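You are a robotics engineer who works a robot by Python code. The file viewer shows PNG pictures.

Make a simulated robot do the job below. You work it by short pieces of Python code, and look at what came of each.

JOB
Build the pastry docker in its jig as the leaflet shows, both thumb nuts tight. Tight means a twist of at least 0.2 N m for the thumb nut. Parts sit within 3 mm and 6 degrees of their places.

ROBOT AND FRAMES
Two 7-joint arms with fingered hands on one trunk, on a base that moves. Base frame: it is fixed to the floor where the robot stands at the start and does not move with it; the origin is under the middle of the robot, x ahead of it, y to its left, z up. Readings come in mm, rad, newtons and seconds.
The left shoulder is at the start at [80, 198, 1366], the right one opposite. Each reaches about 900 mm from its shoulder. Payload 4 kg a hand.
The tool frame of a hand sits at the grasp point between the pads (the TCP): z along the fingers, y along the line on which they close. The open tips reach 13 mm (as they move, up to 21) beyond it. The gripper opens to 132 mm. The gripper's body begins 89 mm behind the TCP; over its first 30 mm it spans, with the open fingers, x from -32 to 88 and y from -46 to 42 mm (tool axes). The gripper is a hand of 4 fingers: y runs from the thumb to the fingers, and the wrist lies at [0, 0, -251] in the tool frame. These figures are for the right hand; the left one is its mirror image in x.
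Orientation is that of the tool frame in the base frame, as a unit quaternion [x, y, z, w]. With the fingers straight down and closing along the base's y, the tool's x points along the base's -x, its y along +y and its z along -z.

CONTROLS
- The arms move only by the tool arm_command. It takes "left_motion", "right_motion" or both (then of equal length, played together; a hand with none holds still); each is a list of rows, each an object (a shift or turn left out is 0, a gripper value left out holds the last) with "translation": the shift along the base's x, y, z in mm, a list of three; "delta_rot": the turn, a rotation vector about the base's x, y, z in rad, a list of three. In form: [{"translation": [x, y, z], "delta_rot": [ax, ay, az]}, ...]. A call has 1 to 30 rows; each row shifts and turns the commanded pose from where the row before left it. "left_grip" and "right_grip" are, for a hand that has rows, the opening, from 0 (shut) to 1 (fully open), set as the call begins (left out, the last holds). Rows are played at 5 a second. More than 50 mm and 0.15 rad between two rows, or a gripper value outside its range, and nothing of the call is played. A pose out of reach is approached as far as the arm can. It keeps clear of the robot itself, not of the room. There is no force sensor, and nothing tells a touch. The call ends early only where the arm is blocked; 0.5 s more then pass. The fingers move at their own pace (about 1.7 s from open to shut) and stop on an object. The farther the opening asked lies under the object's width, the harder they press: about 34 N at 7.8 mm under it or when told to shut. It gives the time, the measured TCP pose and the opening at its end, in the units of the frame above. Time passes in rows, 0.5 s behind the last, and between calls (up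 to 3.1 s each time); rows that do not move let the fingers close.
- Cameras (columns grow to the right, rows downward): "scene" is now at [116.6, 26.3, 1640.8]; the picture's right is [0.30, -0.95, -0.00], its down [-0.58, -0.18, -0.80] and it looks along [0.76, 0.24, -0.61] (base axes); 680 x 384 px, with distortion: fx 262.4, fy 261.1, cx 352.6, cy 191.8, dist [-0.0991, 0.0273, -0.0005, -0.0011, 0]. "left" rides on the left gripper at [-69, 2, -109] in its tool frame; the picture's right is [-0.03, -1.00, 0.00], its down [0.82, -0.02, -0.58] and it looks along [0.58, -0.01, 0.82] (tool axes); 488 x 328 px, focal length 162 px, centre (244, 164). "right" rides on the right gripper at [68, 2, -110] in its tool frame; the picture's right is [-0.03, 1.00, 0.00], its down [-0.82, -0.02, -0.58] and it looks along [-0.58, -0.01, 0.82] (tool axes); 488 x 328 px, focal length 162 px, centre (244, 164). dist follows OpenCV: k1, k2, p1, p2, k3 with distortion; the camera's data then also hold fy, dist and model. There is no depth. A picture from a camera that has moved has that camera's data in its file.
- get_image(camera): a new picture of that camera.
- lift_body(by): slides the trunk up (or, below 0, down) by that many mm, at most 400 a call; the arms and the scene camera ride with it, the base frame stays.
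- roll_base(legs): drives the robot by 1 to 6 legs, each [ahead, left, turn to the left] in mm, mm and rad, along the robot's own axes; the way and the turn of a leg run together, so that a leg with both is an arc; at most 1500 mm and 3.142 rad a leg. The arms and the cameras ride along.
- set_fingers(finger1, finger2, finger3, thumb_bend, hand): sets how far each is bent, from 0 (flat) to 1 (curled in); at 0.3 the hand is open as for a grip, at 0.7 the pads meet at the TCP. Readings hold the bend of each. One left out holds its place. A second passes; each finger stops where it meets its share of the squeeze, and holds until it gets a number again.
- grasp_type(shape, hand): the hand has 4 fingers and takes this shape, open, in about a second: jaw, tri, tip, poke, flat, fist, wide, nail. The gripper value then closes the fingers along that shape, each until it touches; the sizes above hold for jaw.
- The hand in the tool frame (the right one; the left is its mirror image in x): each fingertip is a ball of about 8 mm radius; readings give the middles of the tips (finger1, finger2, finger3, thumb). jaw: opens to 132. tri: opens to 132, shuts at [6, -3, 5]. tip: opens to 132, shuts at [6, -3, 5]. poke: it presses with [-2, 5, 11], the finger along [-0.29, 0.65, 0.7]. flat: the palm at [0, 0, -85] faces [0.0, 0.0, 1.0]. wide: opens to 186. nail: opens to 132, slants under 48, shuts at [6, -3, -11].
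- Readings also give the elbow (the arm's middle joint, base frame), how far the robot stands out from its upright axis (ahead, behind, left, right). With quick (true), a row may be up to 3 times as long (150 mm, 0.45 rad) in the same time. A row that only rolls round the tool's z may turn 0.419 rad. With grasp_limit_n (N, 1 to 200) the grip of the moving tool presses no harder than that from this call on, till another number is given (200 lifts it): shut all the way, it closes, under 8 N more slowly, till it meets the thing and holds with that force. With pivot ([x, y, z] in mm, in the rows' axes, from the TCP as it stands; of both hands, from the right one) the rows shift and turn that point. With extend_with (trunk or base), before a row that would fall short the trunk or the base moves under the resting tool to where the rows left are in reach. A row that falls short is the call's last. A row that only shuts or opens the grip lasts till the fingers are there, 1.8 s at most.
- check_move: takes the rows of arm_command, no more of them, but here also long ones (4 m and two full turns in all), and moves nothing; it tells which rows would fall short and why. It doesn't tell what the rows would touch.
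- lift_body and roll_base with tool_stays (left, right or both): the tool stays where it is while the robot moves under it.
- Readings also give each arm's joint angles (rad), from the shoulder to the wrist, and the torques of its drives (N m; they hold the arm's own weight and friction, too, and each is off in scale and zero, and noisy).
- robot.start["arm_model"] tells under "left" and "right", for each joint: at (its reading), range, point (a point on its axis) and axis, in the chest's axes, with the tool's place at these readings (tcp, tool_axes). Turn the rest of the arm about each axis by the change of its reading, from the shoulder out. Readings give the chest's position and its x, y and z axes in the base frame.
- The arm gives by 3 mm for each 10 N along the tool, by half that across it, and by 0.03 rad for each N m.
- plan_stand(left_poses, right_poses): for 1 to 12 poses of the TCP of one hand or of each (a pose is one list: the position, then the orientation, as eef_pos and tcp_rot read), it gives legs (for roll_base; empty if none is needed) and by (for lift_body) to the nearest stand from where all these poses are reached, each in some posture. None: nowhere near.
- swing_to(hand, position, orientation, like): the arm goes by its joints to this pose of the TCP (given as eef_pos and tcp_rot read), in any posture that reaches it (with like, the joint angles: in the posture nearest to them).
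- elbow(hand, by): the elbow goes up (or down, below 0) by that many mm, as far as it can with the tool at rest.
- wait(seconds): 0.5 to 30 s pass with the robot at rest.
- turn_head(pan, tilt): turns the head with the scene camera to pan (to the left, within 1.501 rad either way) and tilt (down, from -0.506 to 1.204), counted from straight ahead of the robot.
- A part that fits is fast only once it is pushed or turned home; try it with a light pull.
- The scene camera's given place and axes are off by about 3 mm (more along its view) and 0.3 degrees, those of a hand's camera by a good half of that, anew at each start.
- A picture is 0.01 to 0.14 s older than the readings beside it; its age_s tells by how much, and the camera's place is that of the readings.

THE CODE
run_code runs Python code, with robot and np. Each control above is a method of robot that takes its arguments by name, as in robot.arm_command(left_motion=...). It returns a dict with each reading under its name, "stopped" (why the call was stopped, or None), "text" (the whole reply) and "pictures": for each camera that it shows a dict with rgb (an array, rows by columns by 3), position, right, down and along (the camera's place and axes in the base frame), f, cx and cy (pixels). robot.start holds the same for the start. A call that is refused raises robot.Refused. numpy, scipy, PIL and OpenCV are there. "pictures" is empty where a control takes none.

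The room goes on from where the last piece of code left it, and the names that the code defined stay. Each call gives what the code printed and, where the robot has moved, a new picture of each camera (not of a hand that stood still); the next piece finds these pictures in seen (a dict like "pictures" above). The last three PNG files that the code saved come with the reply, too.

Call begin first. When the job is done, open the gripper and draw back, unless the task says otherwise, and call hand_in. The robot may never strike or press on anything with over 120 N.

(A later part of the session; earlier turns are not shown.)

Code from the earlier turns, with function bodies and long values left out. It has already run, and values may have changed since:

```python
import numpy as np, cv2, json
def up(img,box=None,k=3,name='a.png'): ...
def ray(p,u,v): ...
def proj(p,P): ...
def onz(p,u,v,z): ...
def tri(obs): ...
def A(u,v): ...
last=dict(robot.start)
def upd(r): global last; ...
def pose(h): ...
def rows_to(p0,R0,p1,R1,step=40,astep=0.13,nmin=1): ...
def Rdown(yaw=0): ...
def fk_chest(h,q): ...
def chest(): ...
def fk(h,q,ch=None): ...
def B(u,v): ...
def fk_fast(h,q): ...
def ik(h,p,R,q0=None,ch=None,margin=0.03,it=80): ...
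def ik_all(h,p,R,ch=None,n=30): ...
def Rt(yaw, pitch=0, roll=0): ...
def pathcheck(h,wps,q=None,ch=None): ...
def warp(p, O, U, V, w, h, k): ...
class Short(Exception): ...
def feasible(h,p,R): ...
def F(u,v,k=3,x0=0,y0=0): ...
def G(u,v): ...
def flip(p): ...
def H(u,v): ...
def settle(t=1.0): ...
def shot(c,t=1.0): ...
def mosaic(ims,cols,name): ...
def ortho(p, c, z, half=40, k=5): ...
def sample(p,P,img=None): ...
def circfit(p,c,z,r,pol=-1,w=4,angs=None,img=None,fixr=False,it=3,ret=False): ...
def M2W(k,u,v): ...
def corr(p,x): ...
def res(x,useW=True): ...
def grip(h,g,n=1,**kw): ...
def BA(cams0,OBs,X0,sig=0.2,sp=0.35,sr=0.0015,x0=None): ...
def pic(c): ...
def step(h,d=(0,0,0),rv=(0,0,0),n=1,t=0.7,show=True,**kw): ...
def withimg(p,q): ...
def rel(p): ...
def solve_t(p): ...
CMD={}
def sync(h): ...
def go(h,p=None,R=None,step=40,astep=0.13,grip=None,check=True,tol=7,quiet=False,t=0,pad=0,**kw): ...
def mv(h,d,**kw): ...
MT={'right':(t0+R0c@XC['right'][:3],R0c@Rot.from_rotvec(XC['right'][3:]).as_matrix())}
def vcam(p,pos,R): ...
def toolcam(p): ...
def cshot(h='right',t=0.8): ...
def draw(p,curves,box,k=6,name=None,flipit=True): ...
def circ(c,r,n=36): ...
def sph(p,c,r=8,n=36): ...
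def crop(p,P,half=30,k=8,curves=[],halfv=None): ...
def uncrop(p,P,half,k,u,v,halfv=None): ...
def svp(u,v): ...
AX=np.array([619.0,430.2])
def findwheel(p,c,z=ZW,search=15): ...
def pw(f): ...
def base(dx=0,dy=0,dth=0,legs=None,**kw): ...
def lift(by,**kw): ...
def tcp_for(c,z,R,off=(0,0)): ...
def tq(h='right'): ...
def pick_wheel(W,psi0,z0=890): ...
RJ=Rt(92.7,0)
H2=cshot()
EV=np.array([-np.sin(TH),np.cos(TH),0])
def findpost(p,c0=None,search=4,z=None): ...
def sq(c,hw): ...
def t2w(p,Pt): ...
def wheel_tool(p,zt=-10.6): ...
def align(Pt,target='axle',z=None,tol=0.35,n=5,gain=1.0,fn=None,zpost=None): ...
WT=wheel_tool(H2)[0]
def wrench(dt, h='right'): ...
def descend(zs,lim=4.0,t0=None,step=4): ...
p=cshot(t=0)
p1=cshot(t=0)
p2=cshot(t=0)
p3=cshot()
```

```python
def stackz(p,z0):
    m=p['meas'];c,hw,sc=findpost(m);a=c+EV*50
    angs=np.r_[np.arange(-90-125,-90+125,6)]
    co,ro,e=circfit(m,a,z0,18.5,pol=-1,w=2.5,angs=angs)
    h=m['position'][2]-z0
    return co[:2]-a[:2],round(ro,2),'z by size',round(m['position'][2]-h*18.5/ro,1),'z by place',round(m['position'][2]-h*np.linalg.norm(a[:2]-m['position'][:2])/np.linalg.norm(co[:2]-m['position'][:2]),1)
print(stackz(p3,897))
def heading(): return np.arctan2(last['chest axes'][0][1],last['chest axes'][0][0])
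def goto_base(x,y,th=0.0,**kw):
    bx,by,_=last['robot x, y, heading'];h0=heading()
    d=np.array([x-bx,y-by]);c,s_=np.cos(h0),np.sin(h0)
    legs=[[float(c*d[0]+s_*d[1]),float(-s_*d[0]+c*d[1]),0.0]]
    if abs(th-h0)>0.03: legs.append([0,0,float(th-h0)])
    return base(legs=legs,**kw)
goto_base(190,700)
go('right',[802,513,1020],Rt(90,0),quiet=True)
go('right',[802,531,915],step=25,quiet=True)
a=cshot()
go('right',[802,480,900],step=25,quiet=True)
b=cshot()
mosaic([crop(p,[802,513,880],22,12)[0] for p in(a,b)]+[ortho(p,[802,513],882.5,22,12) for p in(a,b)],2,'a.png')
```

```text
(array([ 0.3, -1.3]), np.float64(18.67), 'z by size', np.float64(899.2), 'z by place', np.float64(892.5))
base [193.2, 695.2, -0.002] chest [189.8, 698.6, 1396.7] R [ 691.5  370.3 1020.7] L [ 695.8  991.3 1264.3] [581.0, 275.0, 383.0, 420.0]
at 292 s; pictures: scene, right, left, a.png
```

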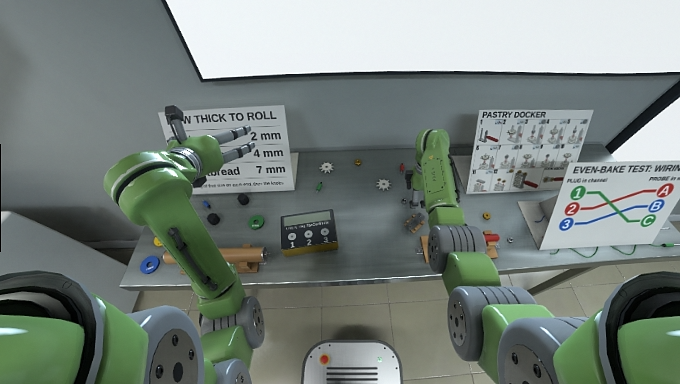

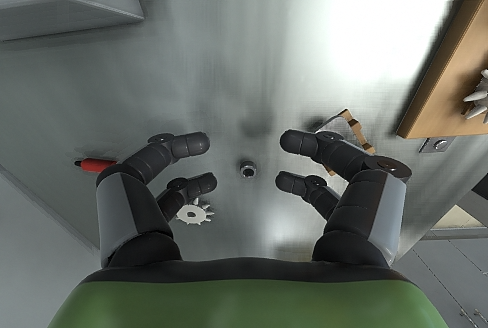

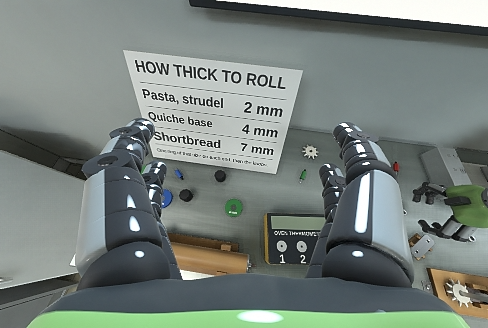

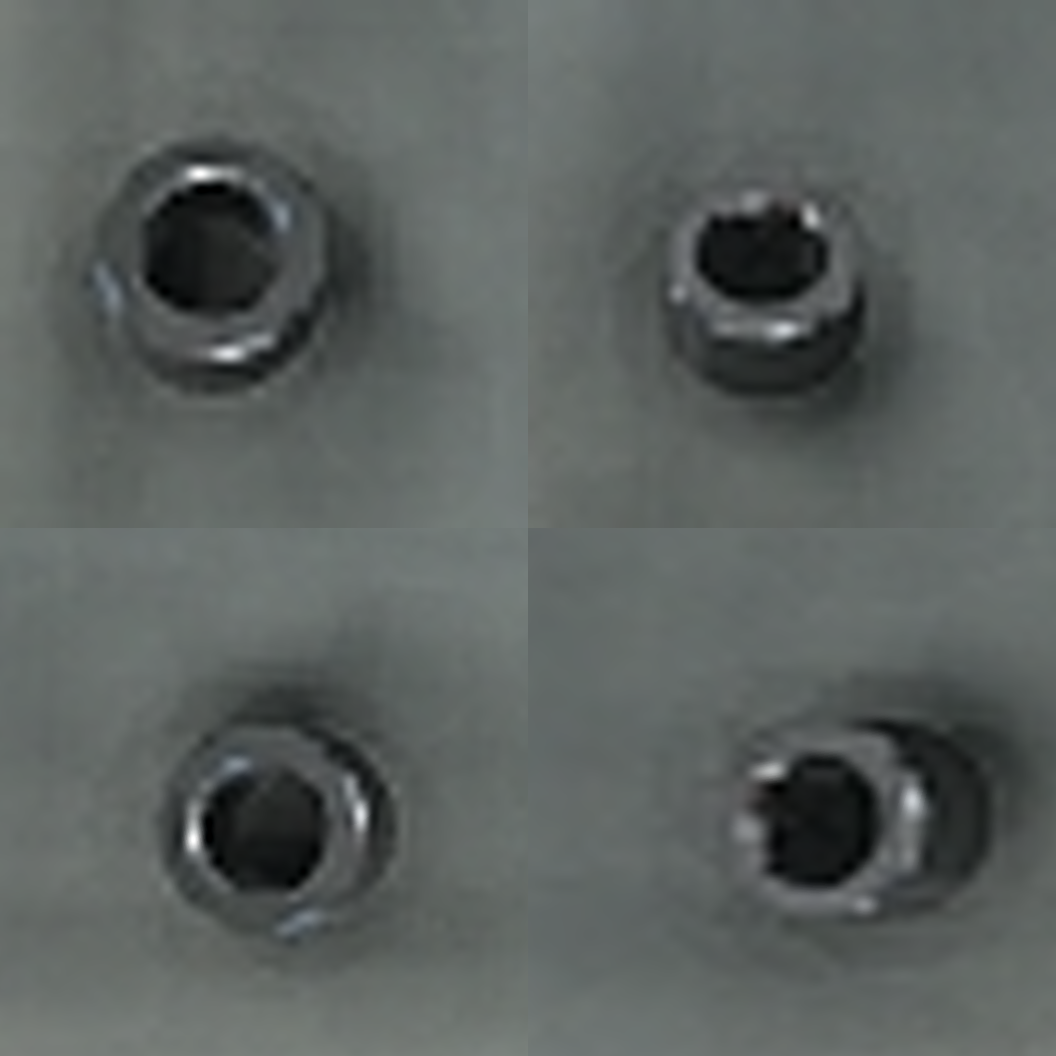

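```python
def findring(p,c,z,search=10,rh=5.5,r1=6,r2=8,clip=110):
    k=4;n=int(np.ceil(r2))*k;half=search+n/k
    im=np.minimum(ortho(p,c,z,half,k).astype(np.float32).mean(2),clip)
    yy,xx=np.mgrid[-n:n+1,-n:n+1];rr=np.hypot(xx,yy)/k
    A_=rr<rh-0.5;B_=(rr>r1)&(rr<r2)
    w=(B_/B_.sum()-A_/A_.sum()).astype(np.float32)
    sc=cv2.matchTemplate(im,w,cv2.TM_CCORR);v,u=np.unravel_index(sc.argmax(),sc.shape)
    c0=np.array([c[0]+half-(v+n+0.)/k,c[1]+half-(u+n+0.)/k])
    g=np.minimum(p['rgb'].astype(float).mean(2),clip)
    ch,r,e=circfit(p,c0,z,rh,pol=1,w=1.5,img=g)
    return dict(c=ch[:2],c0=c0,rh=r,e=e,sc=float(sc.max()))
fa,fb=[findring(p['meas'],[802,513],880) for p in(a,b)];pw(fa);pw(fb)
print(tri([(p['meas'],*proj(p['meas'],np.r_[f_['c'],880])[0]) for p,f_ in((a,fa),(b,fb))]))
ZSP=879.5
def pick_ring(W,ztop,finder,open_=0.21,z0=895,zg=868,lim=5,off=18.0):
    R=CMD['right'][1]
    go('right',tcp_for(W,z0,R,(off,0)),R,step=15,quiet=True,grip=open_)
    p=cshot();f=finder(p,W,ztop,search=8);pw(f);W=f['c']
    assert f['sc']>15 and f['e']<0.35
    go('right',tcp_for(W,zg+15,R,(off,0)),R,step=8,quiet=True)
    p=cshot();f=finder(p,W,ztop,search=4);pw(f);W2=f['c']
    assert np.linalg.norm(W2-W)<3
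    t0=tq();W=(W+2*W2)/3
    go('right',tcp_for(W,zg+3,R,(off,0)),R,step=5,t=0.5,quiet=True);F_=wrench(tq()-t0);print(F_)
    assert F_[2]<3
    p=cshot(t=0);f=finder(p,W,ztop,search=3);pw(f);W=(W+2*f['c'])/3
    go('right',tcp_for(W,zg,R,(off,0)),R,step=3,t=0.5);print(wrench(tq()-t0))
    p1=cshot(t=0)
    grip('right',0.0,grasp_limit_n=lim);settle(1);print(last['right_grip_width'],last['right_fingertips'],wrench(tq()-t0))
    p2=cshot(t=0)
    mv('right',[0,0,24],step=8,t=0.7);print(last['right_fingertips'])
    p3=cshot(t=0)
    mosaic([draw(p,[],(195,110,295,200),7) for p in(p1,p2,p3)],2,'a.png')
    return p1,p2,p3
PP=pick_ring([802,513],ZSP,findring)
```

```text
{'c': [801.35, 512.56], 'c0': [801.25, 512.25], 'rh': 5.43, 'e': 0.1, 'sc': 55.15}
{'c': [799.5, 512.91], 'c0': [799.5, 512.5], 'rh': 5.6, 'e': 0.19, 'sc': 74.04}
(array([800.4, 512.3, 880.8]), [0.9, 0.9])
{'c': [798.71, 513.18], 'c0': [798.75, 512.75], 'rh': 5.51, 'e': 0.09, 'sc': 55.05}
{'c': [799.6, 513.37], 'c0': [799.46, 512.93], 'rh': 5.44, 'e': 0.1, 'sc': 54.62}
[-0.2  0.   0.4]
{'c': [799.11, 513.89], 'c0': [798.8, 513.31], 'rh': 5.44, 'e': 0.1, 'sc': 48.8}
right cmd [799.2 531.7 868. ] err [ 2.5 -1.7  0.9] rot [0.003, -0.0, 0.001] w 26.5 tipz [-10.9, -11.4, -10.5, -11.3]
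[0.  0.1 0.1]
w 11.3 [[18.2, 14.9, -11.0], [-18.3, 9.3, -10.0], [-17.8, -9.3, -10.8], [18.0, -17.0, -10.5]] [0.71, 0.74, 0.74, 0.54]
6.1 [[18.5, 13.8, -10.6], [-18.1, 6.4, -11.1], [-18.2, -6.0, -10.3], [17.3, -13.9, -11.2]] [-0.  -0.   0.2]
right cmd [799.2 531.7 892. ] err [ 1.1 -1.4  0. ] rot [0.003, -0.0, 0.001] w 6.1 tipz [-10.6, -11.6, -10.3, -11.2]
[[18.5, 13.8, -10.6], [-18.2, 6.8, -11.6], [-18.2, -6.0, -10.3], [17.3, -13.9, -11.2]]
at 302 s; pictures: scene, right, a.png
```

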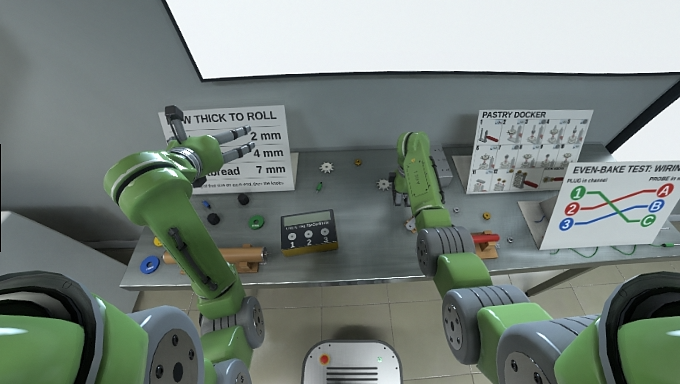

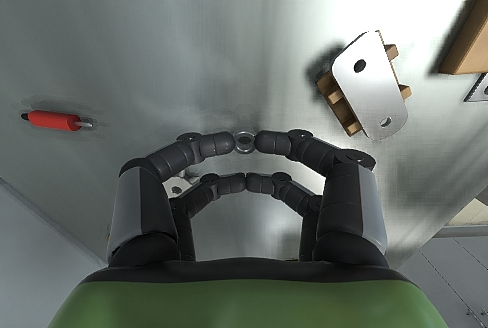

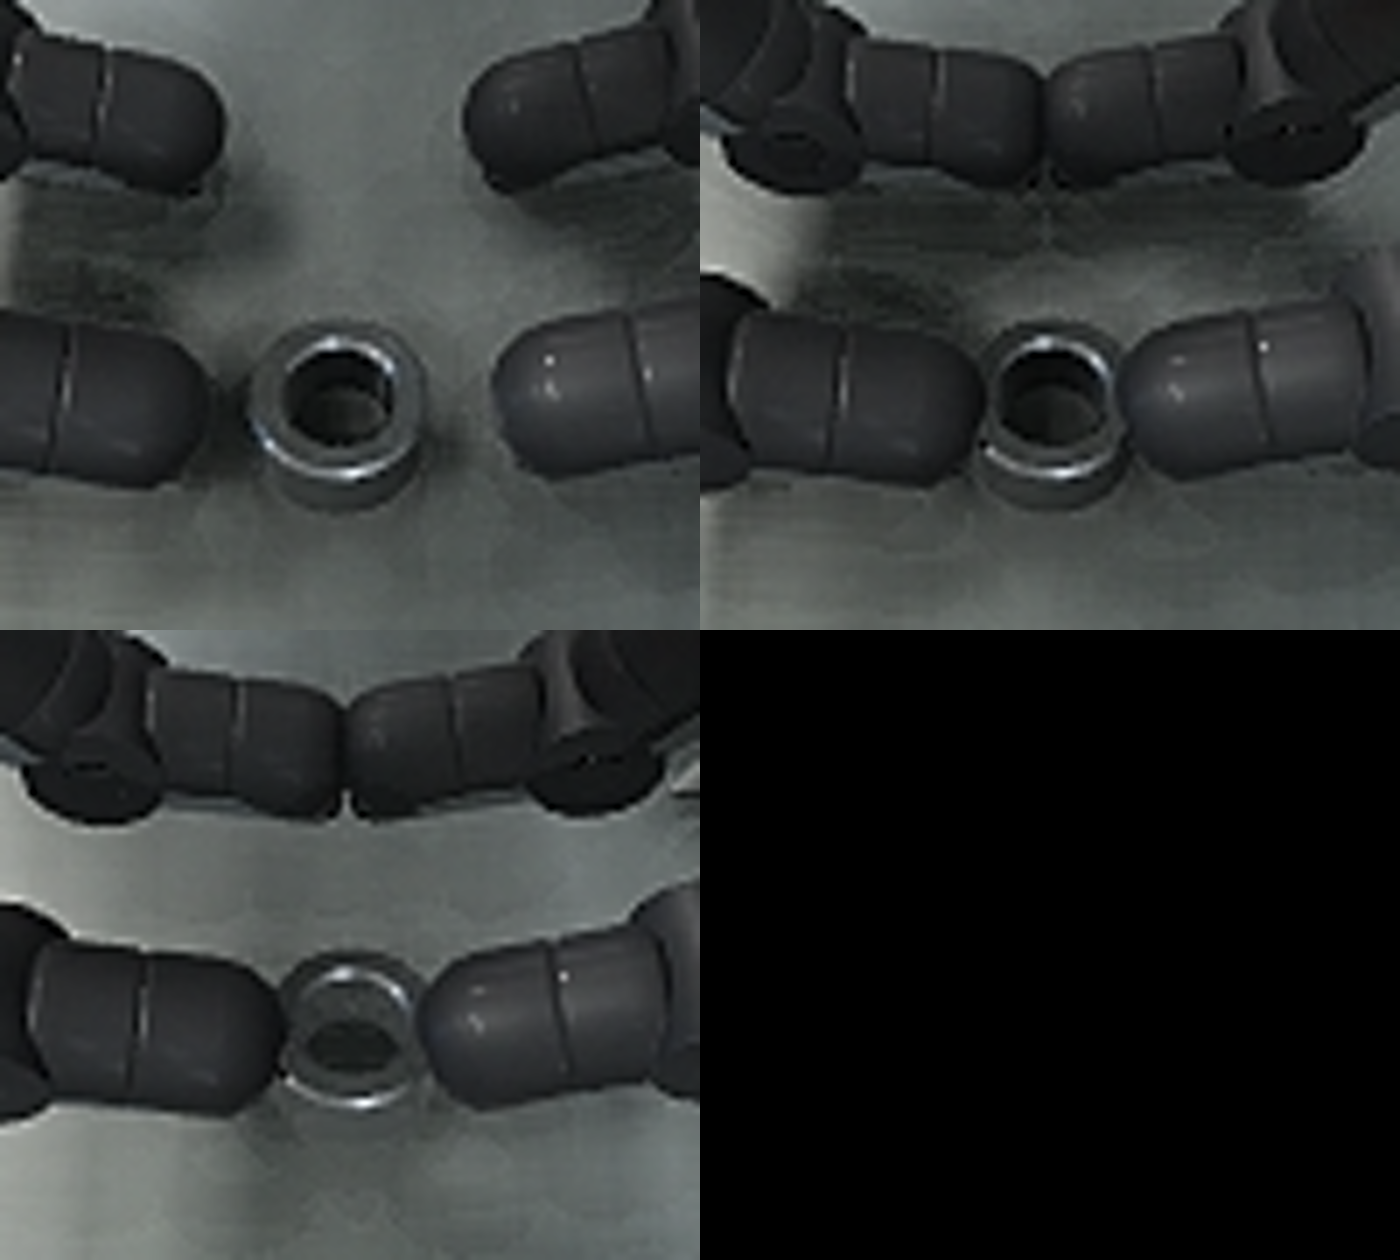

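```python
def ring_tool(p,zt=-11.2,rh=5.5):
    tc=toolcam(p);g=np.minimum(p['rgb'].astype(float).mean(2),110)
    ch,r,e=circfit(tc,[18,0],zt,rh,pol=1,w=2.0,img=g);return ch,r,e
ST=ring_tool(PP[1]);print(ST);ST=ST[0]
go('right',np.r_[CMD['right'][0][:2],1020],step=25,quiet=True)
go('right',[700,470,1020],RJ,quiet=True)
goto_base(115,700)
go('right',tcp_for(AX,1015,RJ,ST[:2]),RJ,step=25)
p,d=align(ST,z=994,tol=0.6,n=3)
q1=p
_=draw(p,[circ(t2w(p,ST)-p['meas']['position']+p['position'],5.5,20)],(195,40,295,180),7,'a.png')
```

```text
(array([ 17.8,  -0.3, -11.2]), np.float64(5.469444588855733), np.float64(0.09318468771947508))
base [110.4, 705.4, -0.006] chest [115.5, 702.6, 1402.5] R [ 625.5  473.5 1018.8] L [ 619.2  997.1 1264.1] [584.0, 275.0, 383.0, 321.0]
right cmd [ 617.8  448.  1015. ] err [-1.7 -0.8  2.1] rot [-0.006, -0.003, 0.002] w 6.0 tipz [-10.6, -11.7, -10.3, -11.2]
cmd [617.8 448.  994. ] post [622.5 380.7] 6.4 4.07 part z 1006.9 delta [1.65, 0.3] tq [12.7 10.9  6.7]
cmd [619.5 448.3 994. ] post [621.9 381.2] 6.3 4.14 part z 1006.3 delta [0.75, -0.74] tq [13.  10.8  6.7]
cmd [620.2 447.5 994. ] post [621.3 382.6] 6.3 4.3 part z 1006.1 delta [0.73, 0.26] tq [13.  10.8  6.7]
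at 314 s; pictures: scene, right, left, a.png
```

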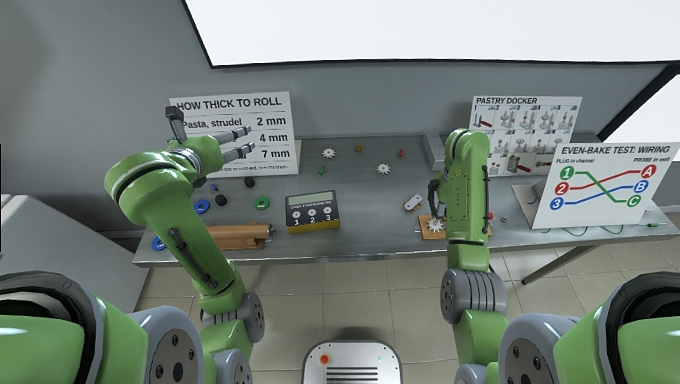

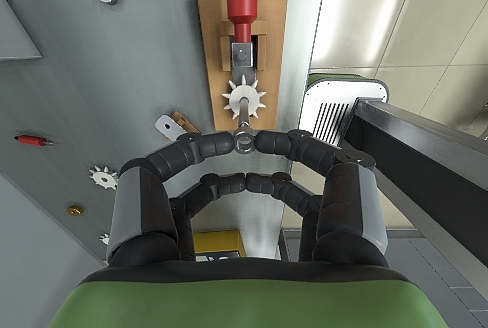

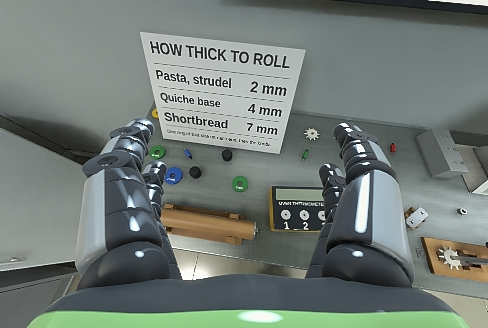

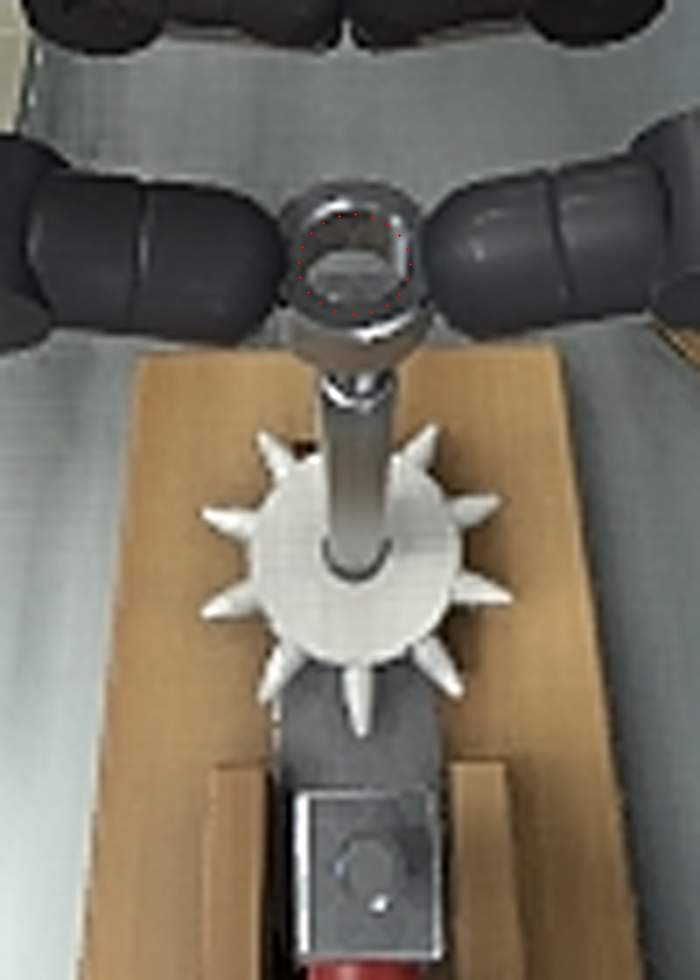

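```python
p,d=align(ST,z=979,tol=0.4,n=5,gain=0.8)
ok=descend([976,974,972,970,967,963],lim=2.5)
p2=cshot(t=0)
mosaic([draw(q,[circ(t2w(q,ST)-q['meas']['position']+q['position'],5.5,20)],(195,40,295,180),6) for q in(p,p2)],2,'a.png')
```

```text
cmd [620.2 447.5 979. ] post [621.2 380.3] 6.5 4.0 part z 992.6 delta [0.48, 0.18] tq [12.9 10.7  6.7]
cmd [620.6 447.7 979. ] post [621.2 380.3] 6.4 4.07 part z 992.6 delta [0.48, 0.18] tq [12.9 10.7  6.8]
cmd [621.  447.8 979. ] post [621.4 380.5] 6.4 4.18 part z 992.6 delta [-0.78, 0.15] tq [13.1 10.7  6.8]
cmd [620.4 447.9 979. ] post [622.2 380.7] 6.4 4.26 part z 991.1 delta [0.34, 0.04] tq [12.7 10.7  6.8]
z 976 meas [618.  447.8 978. ] F [-0.   0.1  0.1] dtq [0.11, 0.08, -0.03, -0.05, -0.01, -0.02, -0.01] tipz [-10.6, -11.7, -10.3, -11.2]
z 974 meas [617.7 449.3 974.4] F [0.1 0.1 0.1] dtq [0.15, 0.3, -0.08, -0.11, 0.0, 0.01, -0.01] tipz [-10.6, -11.7, -10.3, -11.2]
z 972 meas [617.6 447.7 973.4] F [ 0.1 -0.   0.1] dtq [0.02, -0.06, -0.09, -0.06, 0.01, 0.02, -0.01] tipz [-10.6, -11.7, -10.3, -11.2]
z 970 meas [617.5 448.  971. ] F [ 0.1 -0.   0.2] dtq [0.08, 0.01, -0.17, -0.12, 0.01, 0.02, -0.02] tipz [-10.6, -11.7, -10.3, -11.2]
z 967 meas [617.6 449.4 967.2] F [-0.5 -0.9  0.7] dtq [-0.25, -0.29, -0.17, -0.09, 0.28, 0.12, -0.01] tipz [-10.6, -11.7, -10.3, -11.2]
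z 963 meas [617.1 447.4 963.9] F [ 0.  -1.2  0.9] dtq [-0.34, -0.34, -0.47, -0.36, 0.32, 0.24, -0.01] tipz [-10.6, -11.7, -10.3, -11.2]
at 326 s; pictures: scene, right, a.png
```

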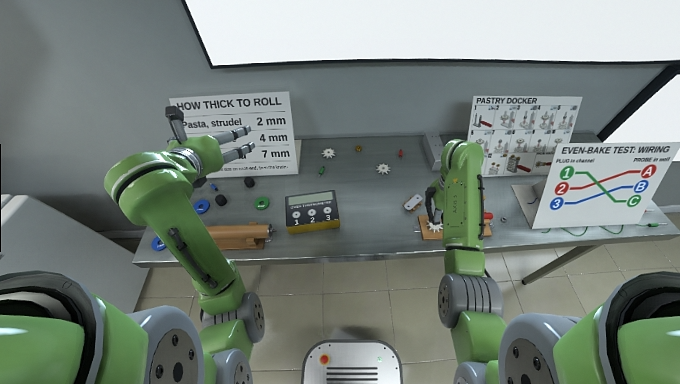

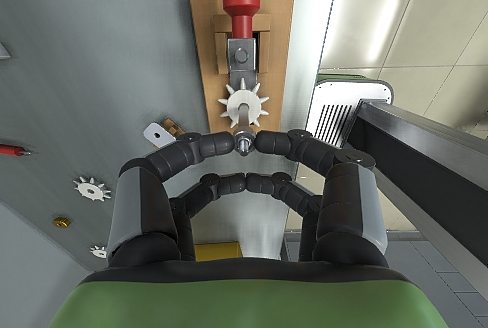

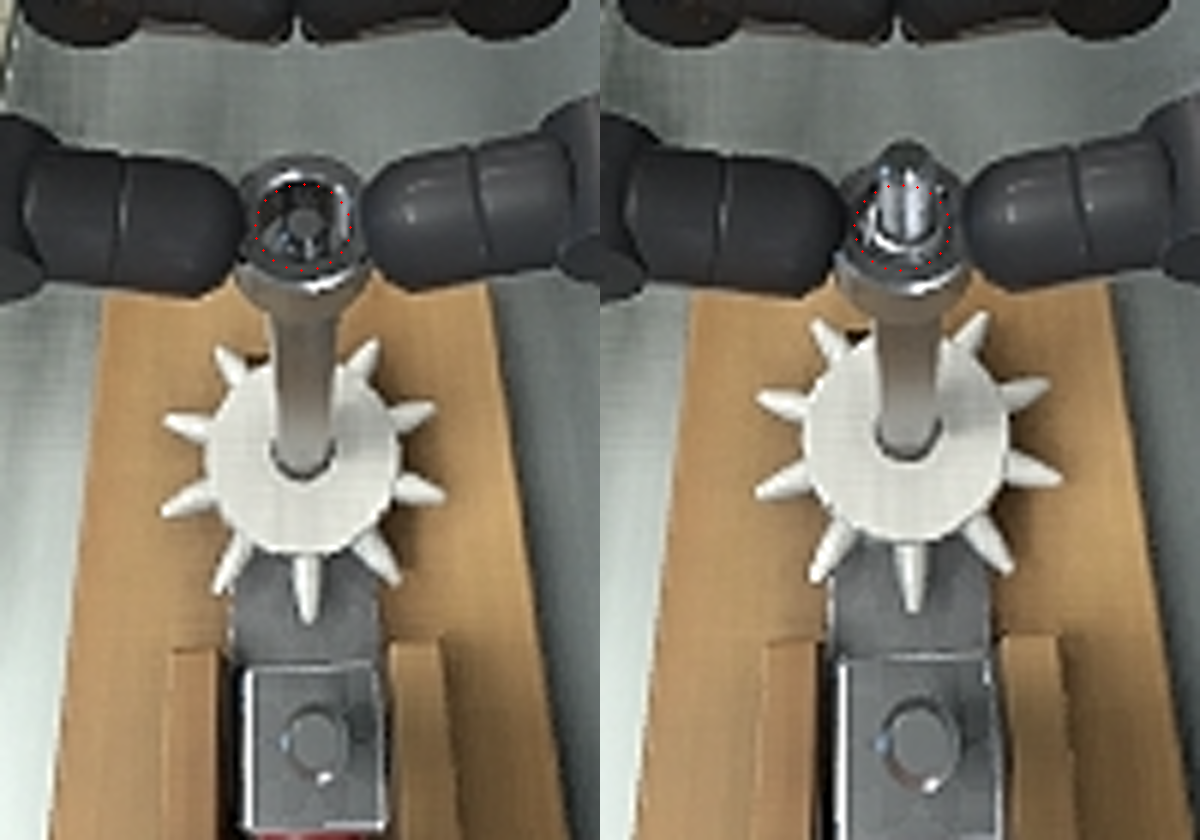

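```python
mv('right',[0,-0.3,0],quiet=True)
ok=descend([955,947,939,931,923,915],lim=3)
p1=cshot(t=0)
grip('right',0.3);settle(0.7)
go('right',np.r_[CMD['right'][0][:2],1020],step=12,quiet=True)
go('right',[619,400,1020],quiet=True)
p3=cshot()
mosaic([draw(p,[],(175,60,315,200),5) for p in(p1,p3)],2,'a.png')
```

```text
z 955 meas [617.  447.3 956.9] F [ 0.8  0.5 -0.8] dtq [0.1, -0.26, 0.15, 0.21, -0.16, -0.01, -0.05] tipz [-10.6, -11.7, -10.3, -11.2]
z 947 meas [618.  448.4 948.4] F [ 0.6  0.4 -0.8] dtq [0.1, -0.19, 0.14, 0.26, -0.12, -0.01, -0.05] tipz [-10.6, -11.7, -10.3, -11.2]
z 939 meas [618.  447.7 940.1] F [ 0.6  0.5 -0.7] dtq [0.13, -0.28, 0.1, 0.24, -0.15, -0.02, -0.05] tipz [-10.6, -11.7, -10.3, -11.2]
z 931 meas [618.3 448.8 933.5] F [ 0.6  0.4 -0.7] dtq [0.12, -0.24, 0.05, 0.3, -0.12, -0.01, -0.04] tipz [-10.6, -11.7, -10.3, -11.2]
z 923 meas [617.  447.8 925.4] F [ 0.8  0.5 -0.8] dtq [0.16, -0.35, 0.03, 0.33, -0.15, 0.0, -0.05] tipz [-10.6, -11.7, -10.3, -11.2]
z 915 meas [617.8 447.4 917.5] F [ 0.5  0.6 -0.6] dtq [0.16, -0.1, -0.05, 0.33, -0.19, -0.05, -0.03] tipz [-10.6, -11.7, -10.3, -11.2]
w 38.9 [[17.9, 28.2, -11.0], [-17.1, 28.0, -10.7], [-18.0, -27.3, -11.3], [18.3, -27.4, -11.2]] [0.62, 0.62, 0.62, 0.47]
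at 339 s; pictures: scene, right, a.png
```

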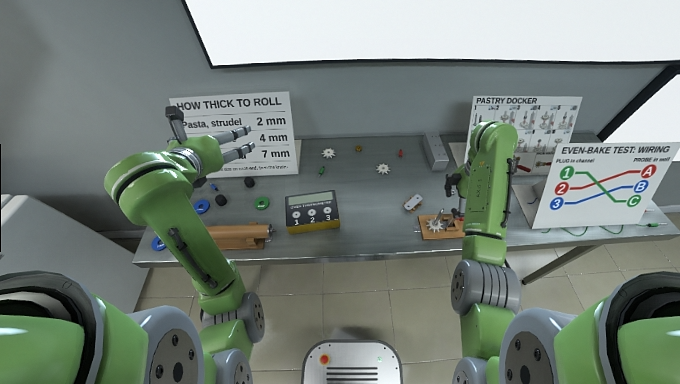

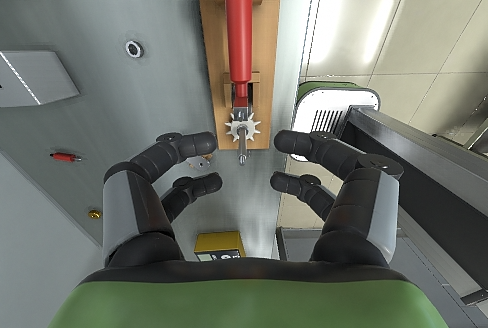

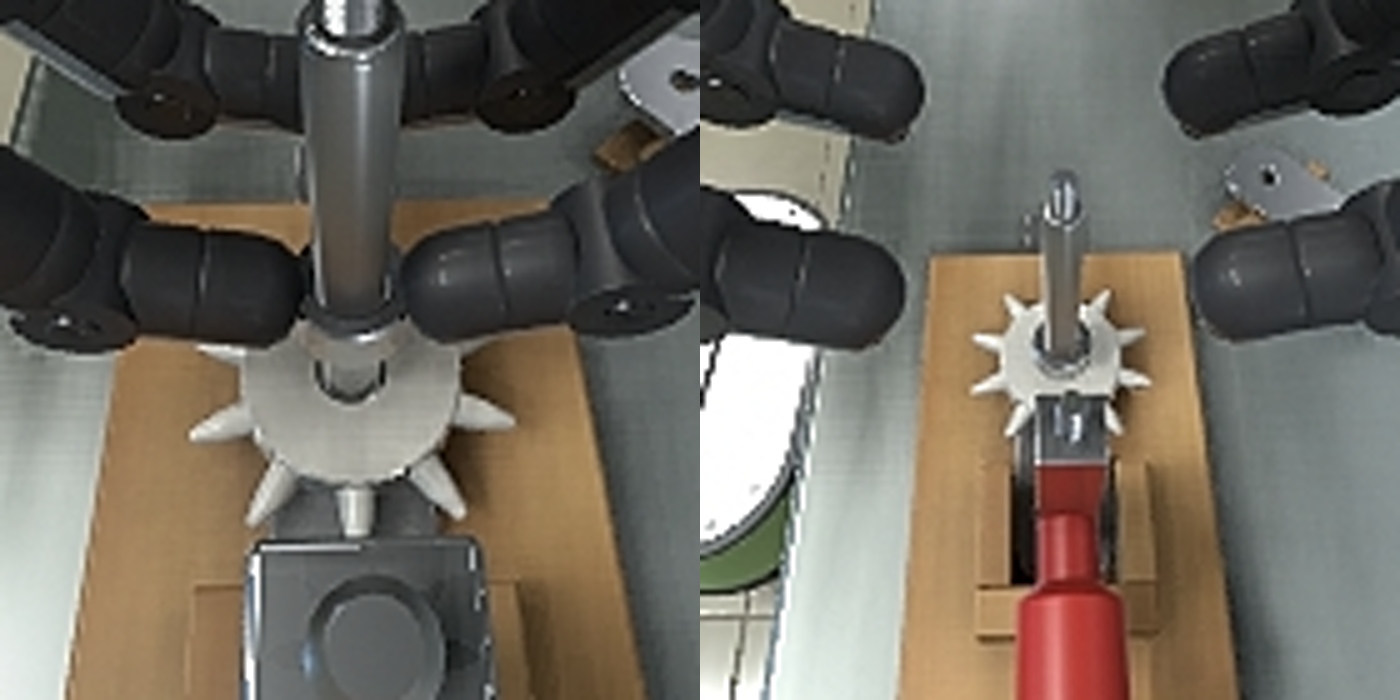

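```python
goto_base(275,770)
go('right',[875,578,1020],Rt(90,0),quiet=True,grip=0.365)
go('right',[875,578,940],step=25,quiet=True)
p=cshot();f=findwheel(p,[875,578],search=25);pw(f)
assert f['sc']>40
PP=pick_wheel(f['c'],90)
print(wheel_tool(PP[1]),wheel_tool(PP[2]))
```

```text
base [277.1, 767.5, -0.007] chest [279.0, 764.4, 1396.5] R [ 780.9  460.4 1020.7] L [ 784.4 1056.9 1263.9] [580.0, 275.0, 383.0, 395.0]
{'c': [873.08, 576.38], 'rh': 5.52, 'e': 0.09, 'co': [873.02, 576.2], 'ro': 18.66, 'e2': 0.18, 'ph': -7.25, 'sc': 120.33}
{'c': [873.71, 578.39], 'rh': 5.51, 'e': 0.1, 'co': [873.56, 578.5], 'ro': 18.77, 'e2': 0.19, 'ph': -7.57, 'sc': 109.44}
{'c': [873.61, 578.93], 'rh': 5.56, 'e': 0.1, 'co': [873.66, 579.0], 'ro': 18.61, 'e2': 0.19, 'ph': -7.31, 'sc': 90.44}
right cmd [873.6 578.8 871. ] err [0.7 1.9 0.7] rot [-0.0, 0.003, 0.002] w 48.7 tipz [-10.7, -10.8, -10.4, -10.2]
[ 0.1  0.1 -0.1 -0.   0.   0.  -0. ]
right cmd [873.6 578.8 868. ] err [ 0.9  1.2 -0.5] rot [-0.002, 0.004, 0.002] w 48.3 tipz [-10.7, -10.8, -10.4, -10.2]
[ 0.  -0.1 -0.2 -0.2 -0.  -0.  -0. ]
w 28.5 [[18.1, 20.5, -11.2], [-17.9, 21.6, -11.0], [-18.1, -22.0, -11.1], [17.6, -23.9, -11.7]] [0.68, 0.67, 0.67, 0.49]
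28.5 [[17.6, 18.9, -12.3], [-17.9, 21.6, -11.0], [-17.9, -21.1, -11.6], [17.9, -22.8, -11.2]] [-0.1 -1.2 -0.9 -0.6  0.1  0.1 -0. ]
right cmd [873.6 578.8 892. ] err [0.6 0.1 1.5] rot [-0.002, 0.004, 0.002] w 27.2 tipz [-11.3, -11.3, -11.6, -10.9]
[[18.0, 19.5, -11.3], [-18.5, 20.9, -11.3], [-17.9, -21.1, -11.6], [17.8, -22.7, -10.9]]
(array([ -0.3,  -0.6, -10.6]), np.float64(5.541319706513242), np.float64(18.741988104218468)) (array([  0.1,  -1. , -10.6]), np.float64(5.687636726470238), np.float64(18.450703262001078))
at 357 s; pictures: scene, right, left, a.png
```

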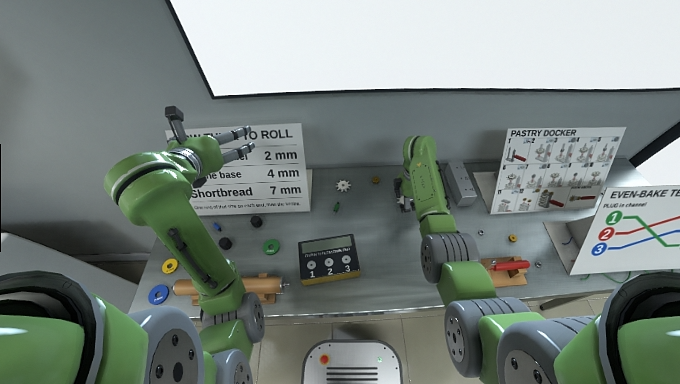

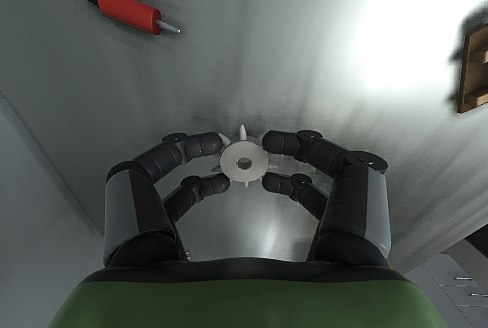

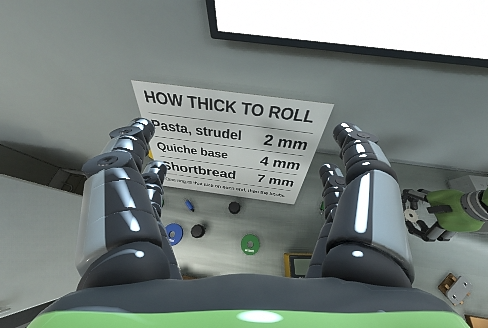

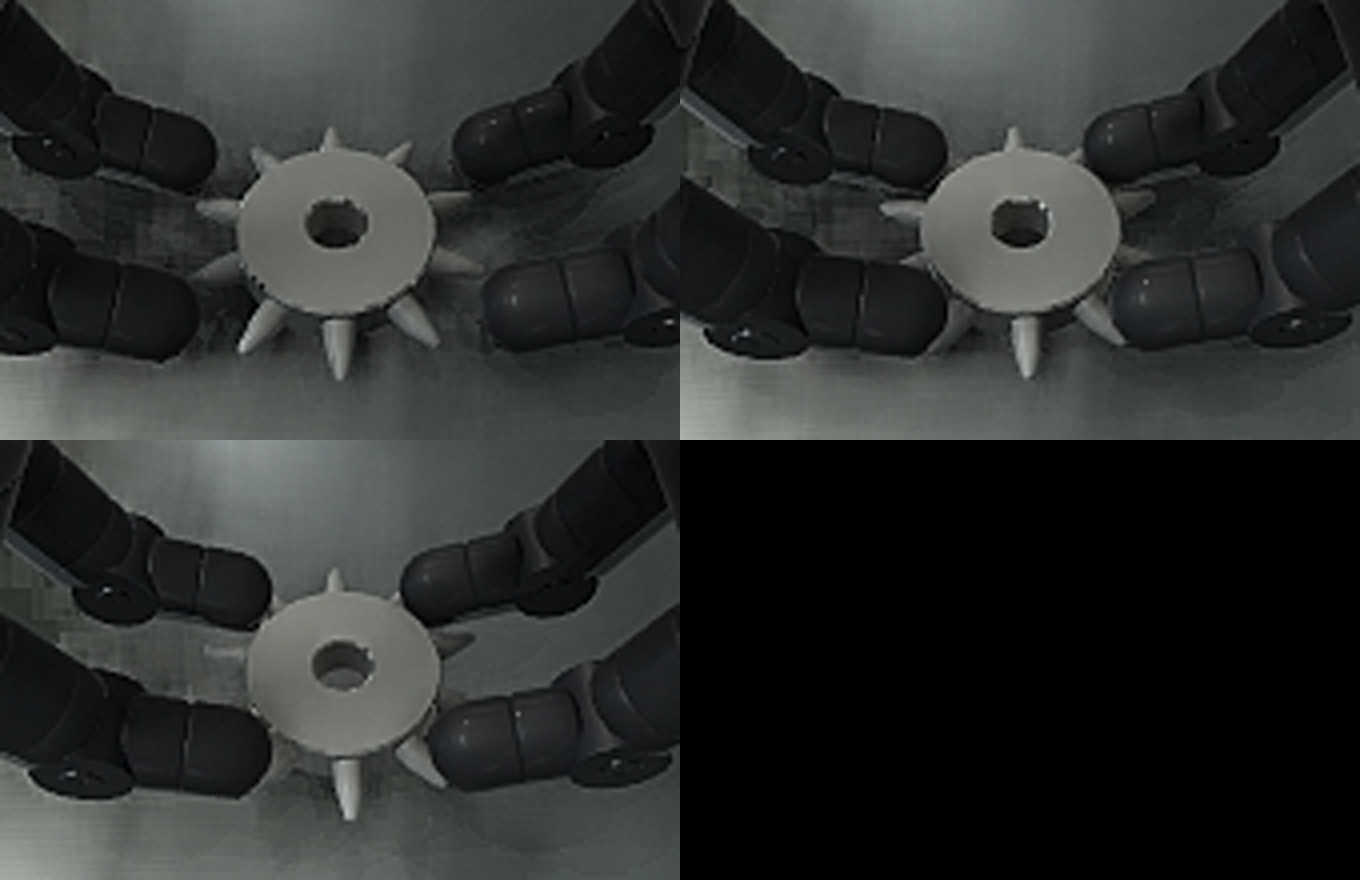

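```python
def to_jig(off,via=None):
    go('right',np.r_[CMD['right'][0][:2],1020],step=25,quiet=True)
    bx,by,_=last['robot x, y, heading']
    go('right',[bx+505,by-240,1022],RJ,quiet=True,step=30)
    goto_base(115,690)
    go('right',tcp_for(AX,1015,RJ,off[:2]),RJ,step=25,quiet=True)
def thread(Pt,fn=None):
    p,d=align(Pt,z=994,tol=0.7,n=4,fn=fn)
    if fn: Pt=fn(p)
    p,d=align(Pt,z=979,tol=0.4,n=6,gain=0.8)
    ok=descend([976,974,972,970,967,963],lim=2.5)
    p2=cshot(t=0)
    mosaic([draw(q,[circ(t2w(q,Pt)-q['meas']['position']+q['position'],5.5,20)],(195,50,295,200),6) for q in(p,p2)],2,'a.png')
    return ok
to_jig([0,-1])
ok=thread(None,fn=lambda p:wheel_tool(p)[0]);print(ok)
```

```text
base [116.8, 687.1, -0.009] chest [118.6, 687.2, 1399.9] R [ 622.3  448.6 1021.4] L [ 622.8  979.1 1264. ] [582.0, 275.0, 383.0, 328.0]
cmd [618.  430.2 994. ] post [621.2 380.7] 6.4 3.53 part z 1005.7 delta [0.55, -0.54] tq [13.  10.7  6.6]
cmd [618.6 429.6 994. ] post [620.2 380.6] 6.3 3.34 part z 1005.4 delta [0.53, 0.38] tq [12.8 10.8  6.7]
cmd [618.6 429.6 979. ] post [620.6 380.1] 6.5 2.88 part z 989.1 delta [1.09, 0.27] tq [12.6 10.7  6.7]
cmd [619.4 429.8 979. ] post [622.8 380.6] 6.4 3.66 part z 990.5 delta [-0.23, 0.32] tq [12.9 10.7  6.6]
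z 976 meas [618.7 430.9 974.8] F [ 0.   0.  -0.2] dtq [0.01, -0.21, 0.0, 0.18, 0.0, -0.01, 0.0] tipz [-10.5, -12.0, -11.6, -11.5]
z 974 meas [619.7 429.8 972.6] F [ 0.  -0.1  0. ] dtq [-0.11, -0.24, -0.06, 0.07, 0.0, 0.01, 0.0] tipz [-10.5, -12.0, -11.6, -11.5]
z 972 meas [618.3 430.6 971.4] F [ 0.2 -0.1 -0.1] dtq [-0.04, -0.2, -0.04, 0.06, 0.01, 0.03, 0.0] tipz [-10.5, -12.0, -11.6, -11.5]
z 970 meas [617.9 430.3 969.9] F [ 0.7 -0.3 -0.3] dtq [-0.08, -0.43, -0.09, 0.03, 0.04, 0.11, 0.0] tipz [-10.5, -12.0, -11.6, -11.5]
z 967 meas [617.1 430.1 966.7] F [ 0.1 -0.  -0.1] dtq [0.01, -0.3, -0.06, 0.18, 0.01, 0.0, 0.02] tipz [-10.5, -12.0, -11.6, -11.5]
z 963 meas [618.7 429.6 961.7] F [ 0.3 -0.1 -0.2] dtq [-0.02, -0.25, -0.07, 0.12, 0.03, 0.05, 0.0] tipz [-10.5, -12.0, -11.6, -12.1]
True
at 377 s; pictures: scene, right, left, a.png
```

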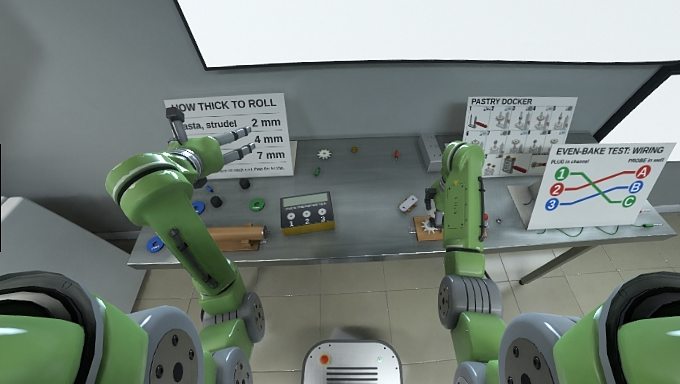

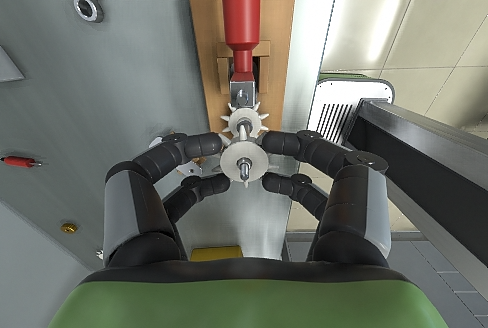

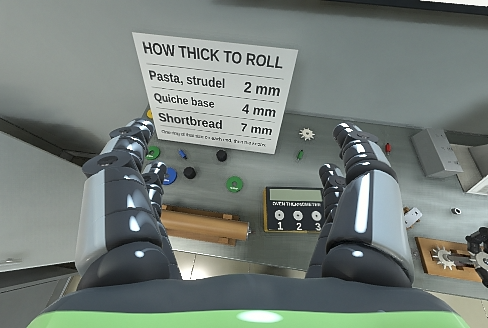

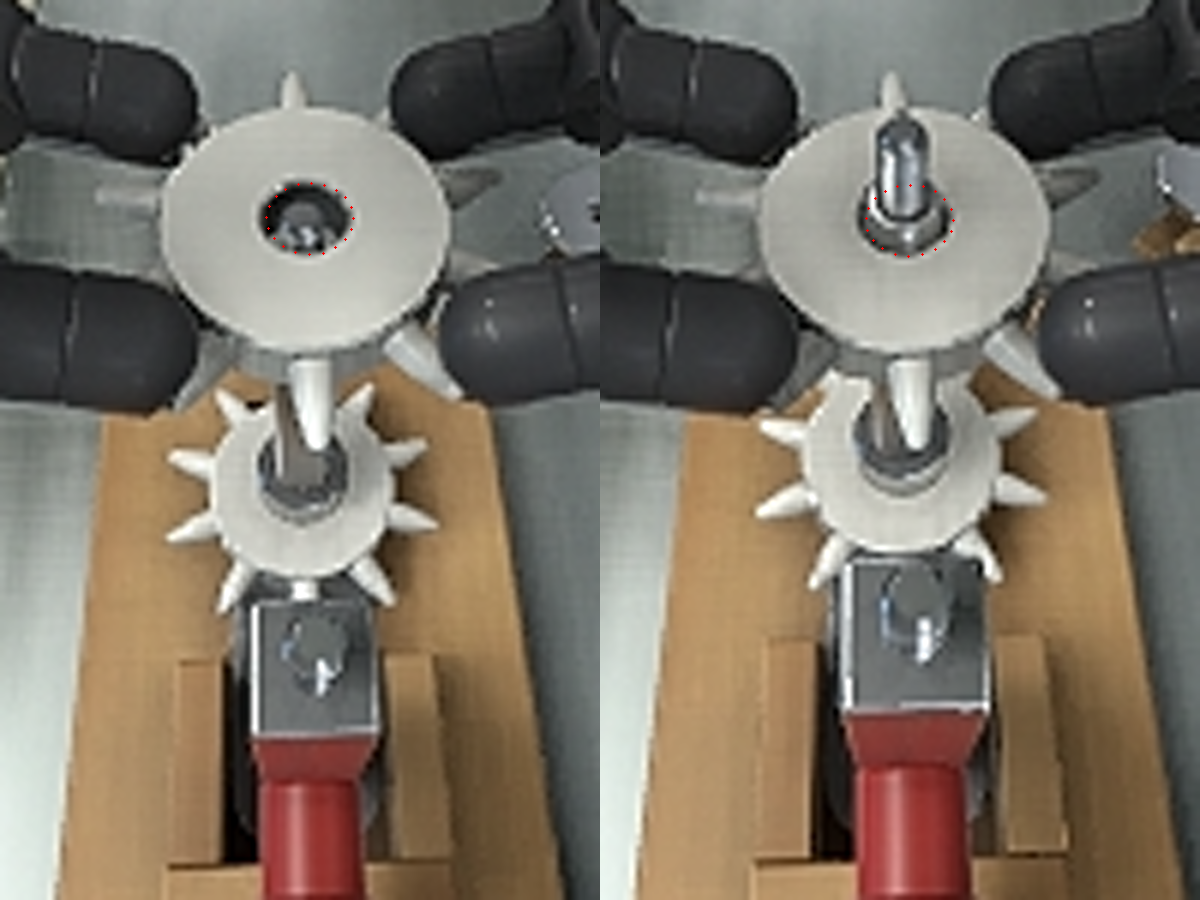

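```python
def lower_release(zend,g,lim=2.5):
    z=CMD['right'][0][2];n=int(np.ceil((z-zend)/8))
    if n>0: descend(list(np.round(np.linspace(z,zend,n+1)[1:],1)),lim=lim)
    grip('right',g);settle(0.7)
    go('right',np.r_[CMD['right'][0][:2],1020],step=12,quiet=True)
    go('right',[619,420,1020],quiet=True)
    p=cshot();draw(p,[],(195,60,295,190),7,'b.png');return p
p=lower_release(915,0.365)
print(stackz(p,915))
goto_base(170,560)
go('right',[755,354,1020],Rt(90,0),quiet=True)
go('right',[755,354,930],step=25,quiet=True)
p=cshot();f=findring(p,[755,336],ZSP,search=20);pw(f)
PP=pick_ring(f['c'],ZSP,findring)
ST=ring_tool(PP[1]);print(ST);ST=ST[0]
```

```text
z 955.0 meas [618.6 430.4 955.3] F [-0.3  0.2  0.3] dtq [0.06, 0.08, -0.18, 0.03, -0.04, -0.06, 0.0] tipz [-10.5, -12.0, -11.6, -12.7]
z 947.0 meas [619.4 431.  945.9] F [-0.5 -0.2  0.4] dtq [-0.09, 0.34, -0.19, 0.0, 0.07, -0.01, 0.0] tipz [-10.5, -12.0, -11.6, -12.7]
z 939.0 meas [619.2 431.2 939.5] F [-2.4 -3.   1.9] dtq [-1.06, -0.33, -0.53, 0.11, 0.88, 0.27, 0.01] tipz [-12.1, -12.0, -11.6, -10.0]
z 931.0 meas [617.5 430.4 931.8] F [-0.2 -0.5  0.3] dtq [-0.15, -0.16, -0.25, 0.08, 0.13, 0.06, -0.01] tipz [-11.0, -11.7, -11.6, -12.0]
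z 923.0 meas [617.5 431.1 922.6] F [-0.2  0.1  0.3] dtq [-0.05, -0.01, -0.26, 0.11, -0.02, -0.04, -0.01] tipz [-11.0, -11.7, -11.6, -12.0]
z 915.0 meas [617.8 430.8 917.2] F [-0.8 -2.5  1.9] dtq [-0.89, -1.09, -0.89, -0.18, 0.69, 0.33, 0.01] tipz [-12.6, -12.8, -11.6, -11.1]
w 48.2 [[18.0, 31.5, -11.3], [-17.8, 31.9, -11.5], [-18.0, -31.7, -10.1], [18.1, -32.2, -10.4]] [0.59, 0.59, 0.59, 0.41]
(array([-0. , -0.6]), np.float64(18.64), 'z by size', np.float64(916.6), 'z by place', np.float64(913.4))
base [172.7, 561.6, -0.005] chest [172.3, 562.9, 1399.7] R [ 671.5  297.7 1021.2] L [ 676.9  854.7 1264. ] [581.0, 275.0, 383.0, 356.0]
{'c': [759.82, 333.42], 'c0': [759.75, 333.0], 'rh': 5.38, 'e': 0.13, 'sc': 44.29}
{'c': [760.46, 332.7], 'c0': [760.32, 332.17], 'rh': 5.4, 'e': 0.1, 'sc': 50.67}
{'c': [761.04, 332.67], 'c0': [760.71, 332.2], 'rh': 5.47, 'e': 0.1, 'sc': 46.55}
[-0.  -0.1  0. ]
{'c': [759.39, 332.72], 'c0': [759.35, 332.18], 'rh': 5.44, 'e': 0.09, 'sc': 43.36}
right cmd [759.9 350.7 868. ] err [ 1.1 -2.   0. ] rot [-0.003, 0.0, 0.003] w 26.5 tipz [-10.6, -11.2, -10.4, -10.7]
[-0.  -0.1  0.2]
w 10.6 [[17.6, 16.3, -11.1], [-17.7, 9.0, -10.1], [-17.5, -9.4, -10.4], [18.1, -16.6, -11.1]] [0.71, 0.74, 0.74, 0.54]
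5.8 [[17.7, 14.1, -11.1], [-18.0, 5.9, -10.3], [-17.5, -5.9, -10.8], [18.4, -14.3, -11.0]] [ 0. -0.  0.]
right cmd [759.9 350.7 892. ] err [ 1.6 -1.8 -0.2] rot [-0.003, 0.0, 0.003] w 5.8 tipz [-11.1, -10.3, -10.8, -11.0]
[[17.7, 14.1, -11.1], [-18.0, 5.9, -10.3], [-17.5, -5.9, -10.8], [18.4, -14.3, -11.0]]
(array([ 16.6,  -0.4, -11.2]), np.float64(5.4749804740562), np.float64(0.09848874628229742))
at 408 s; pictures: scene, right, left, b.png, a.png
```

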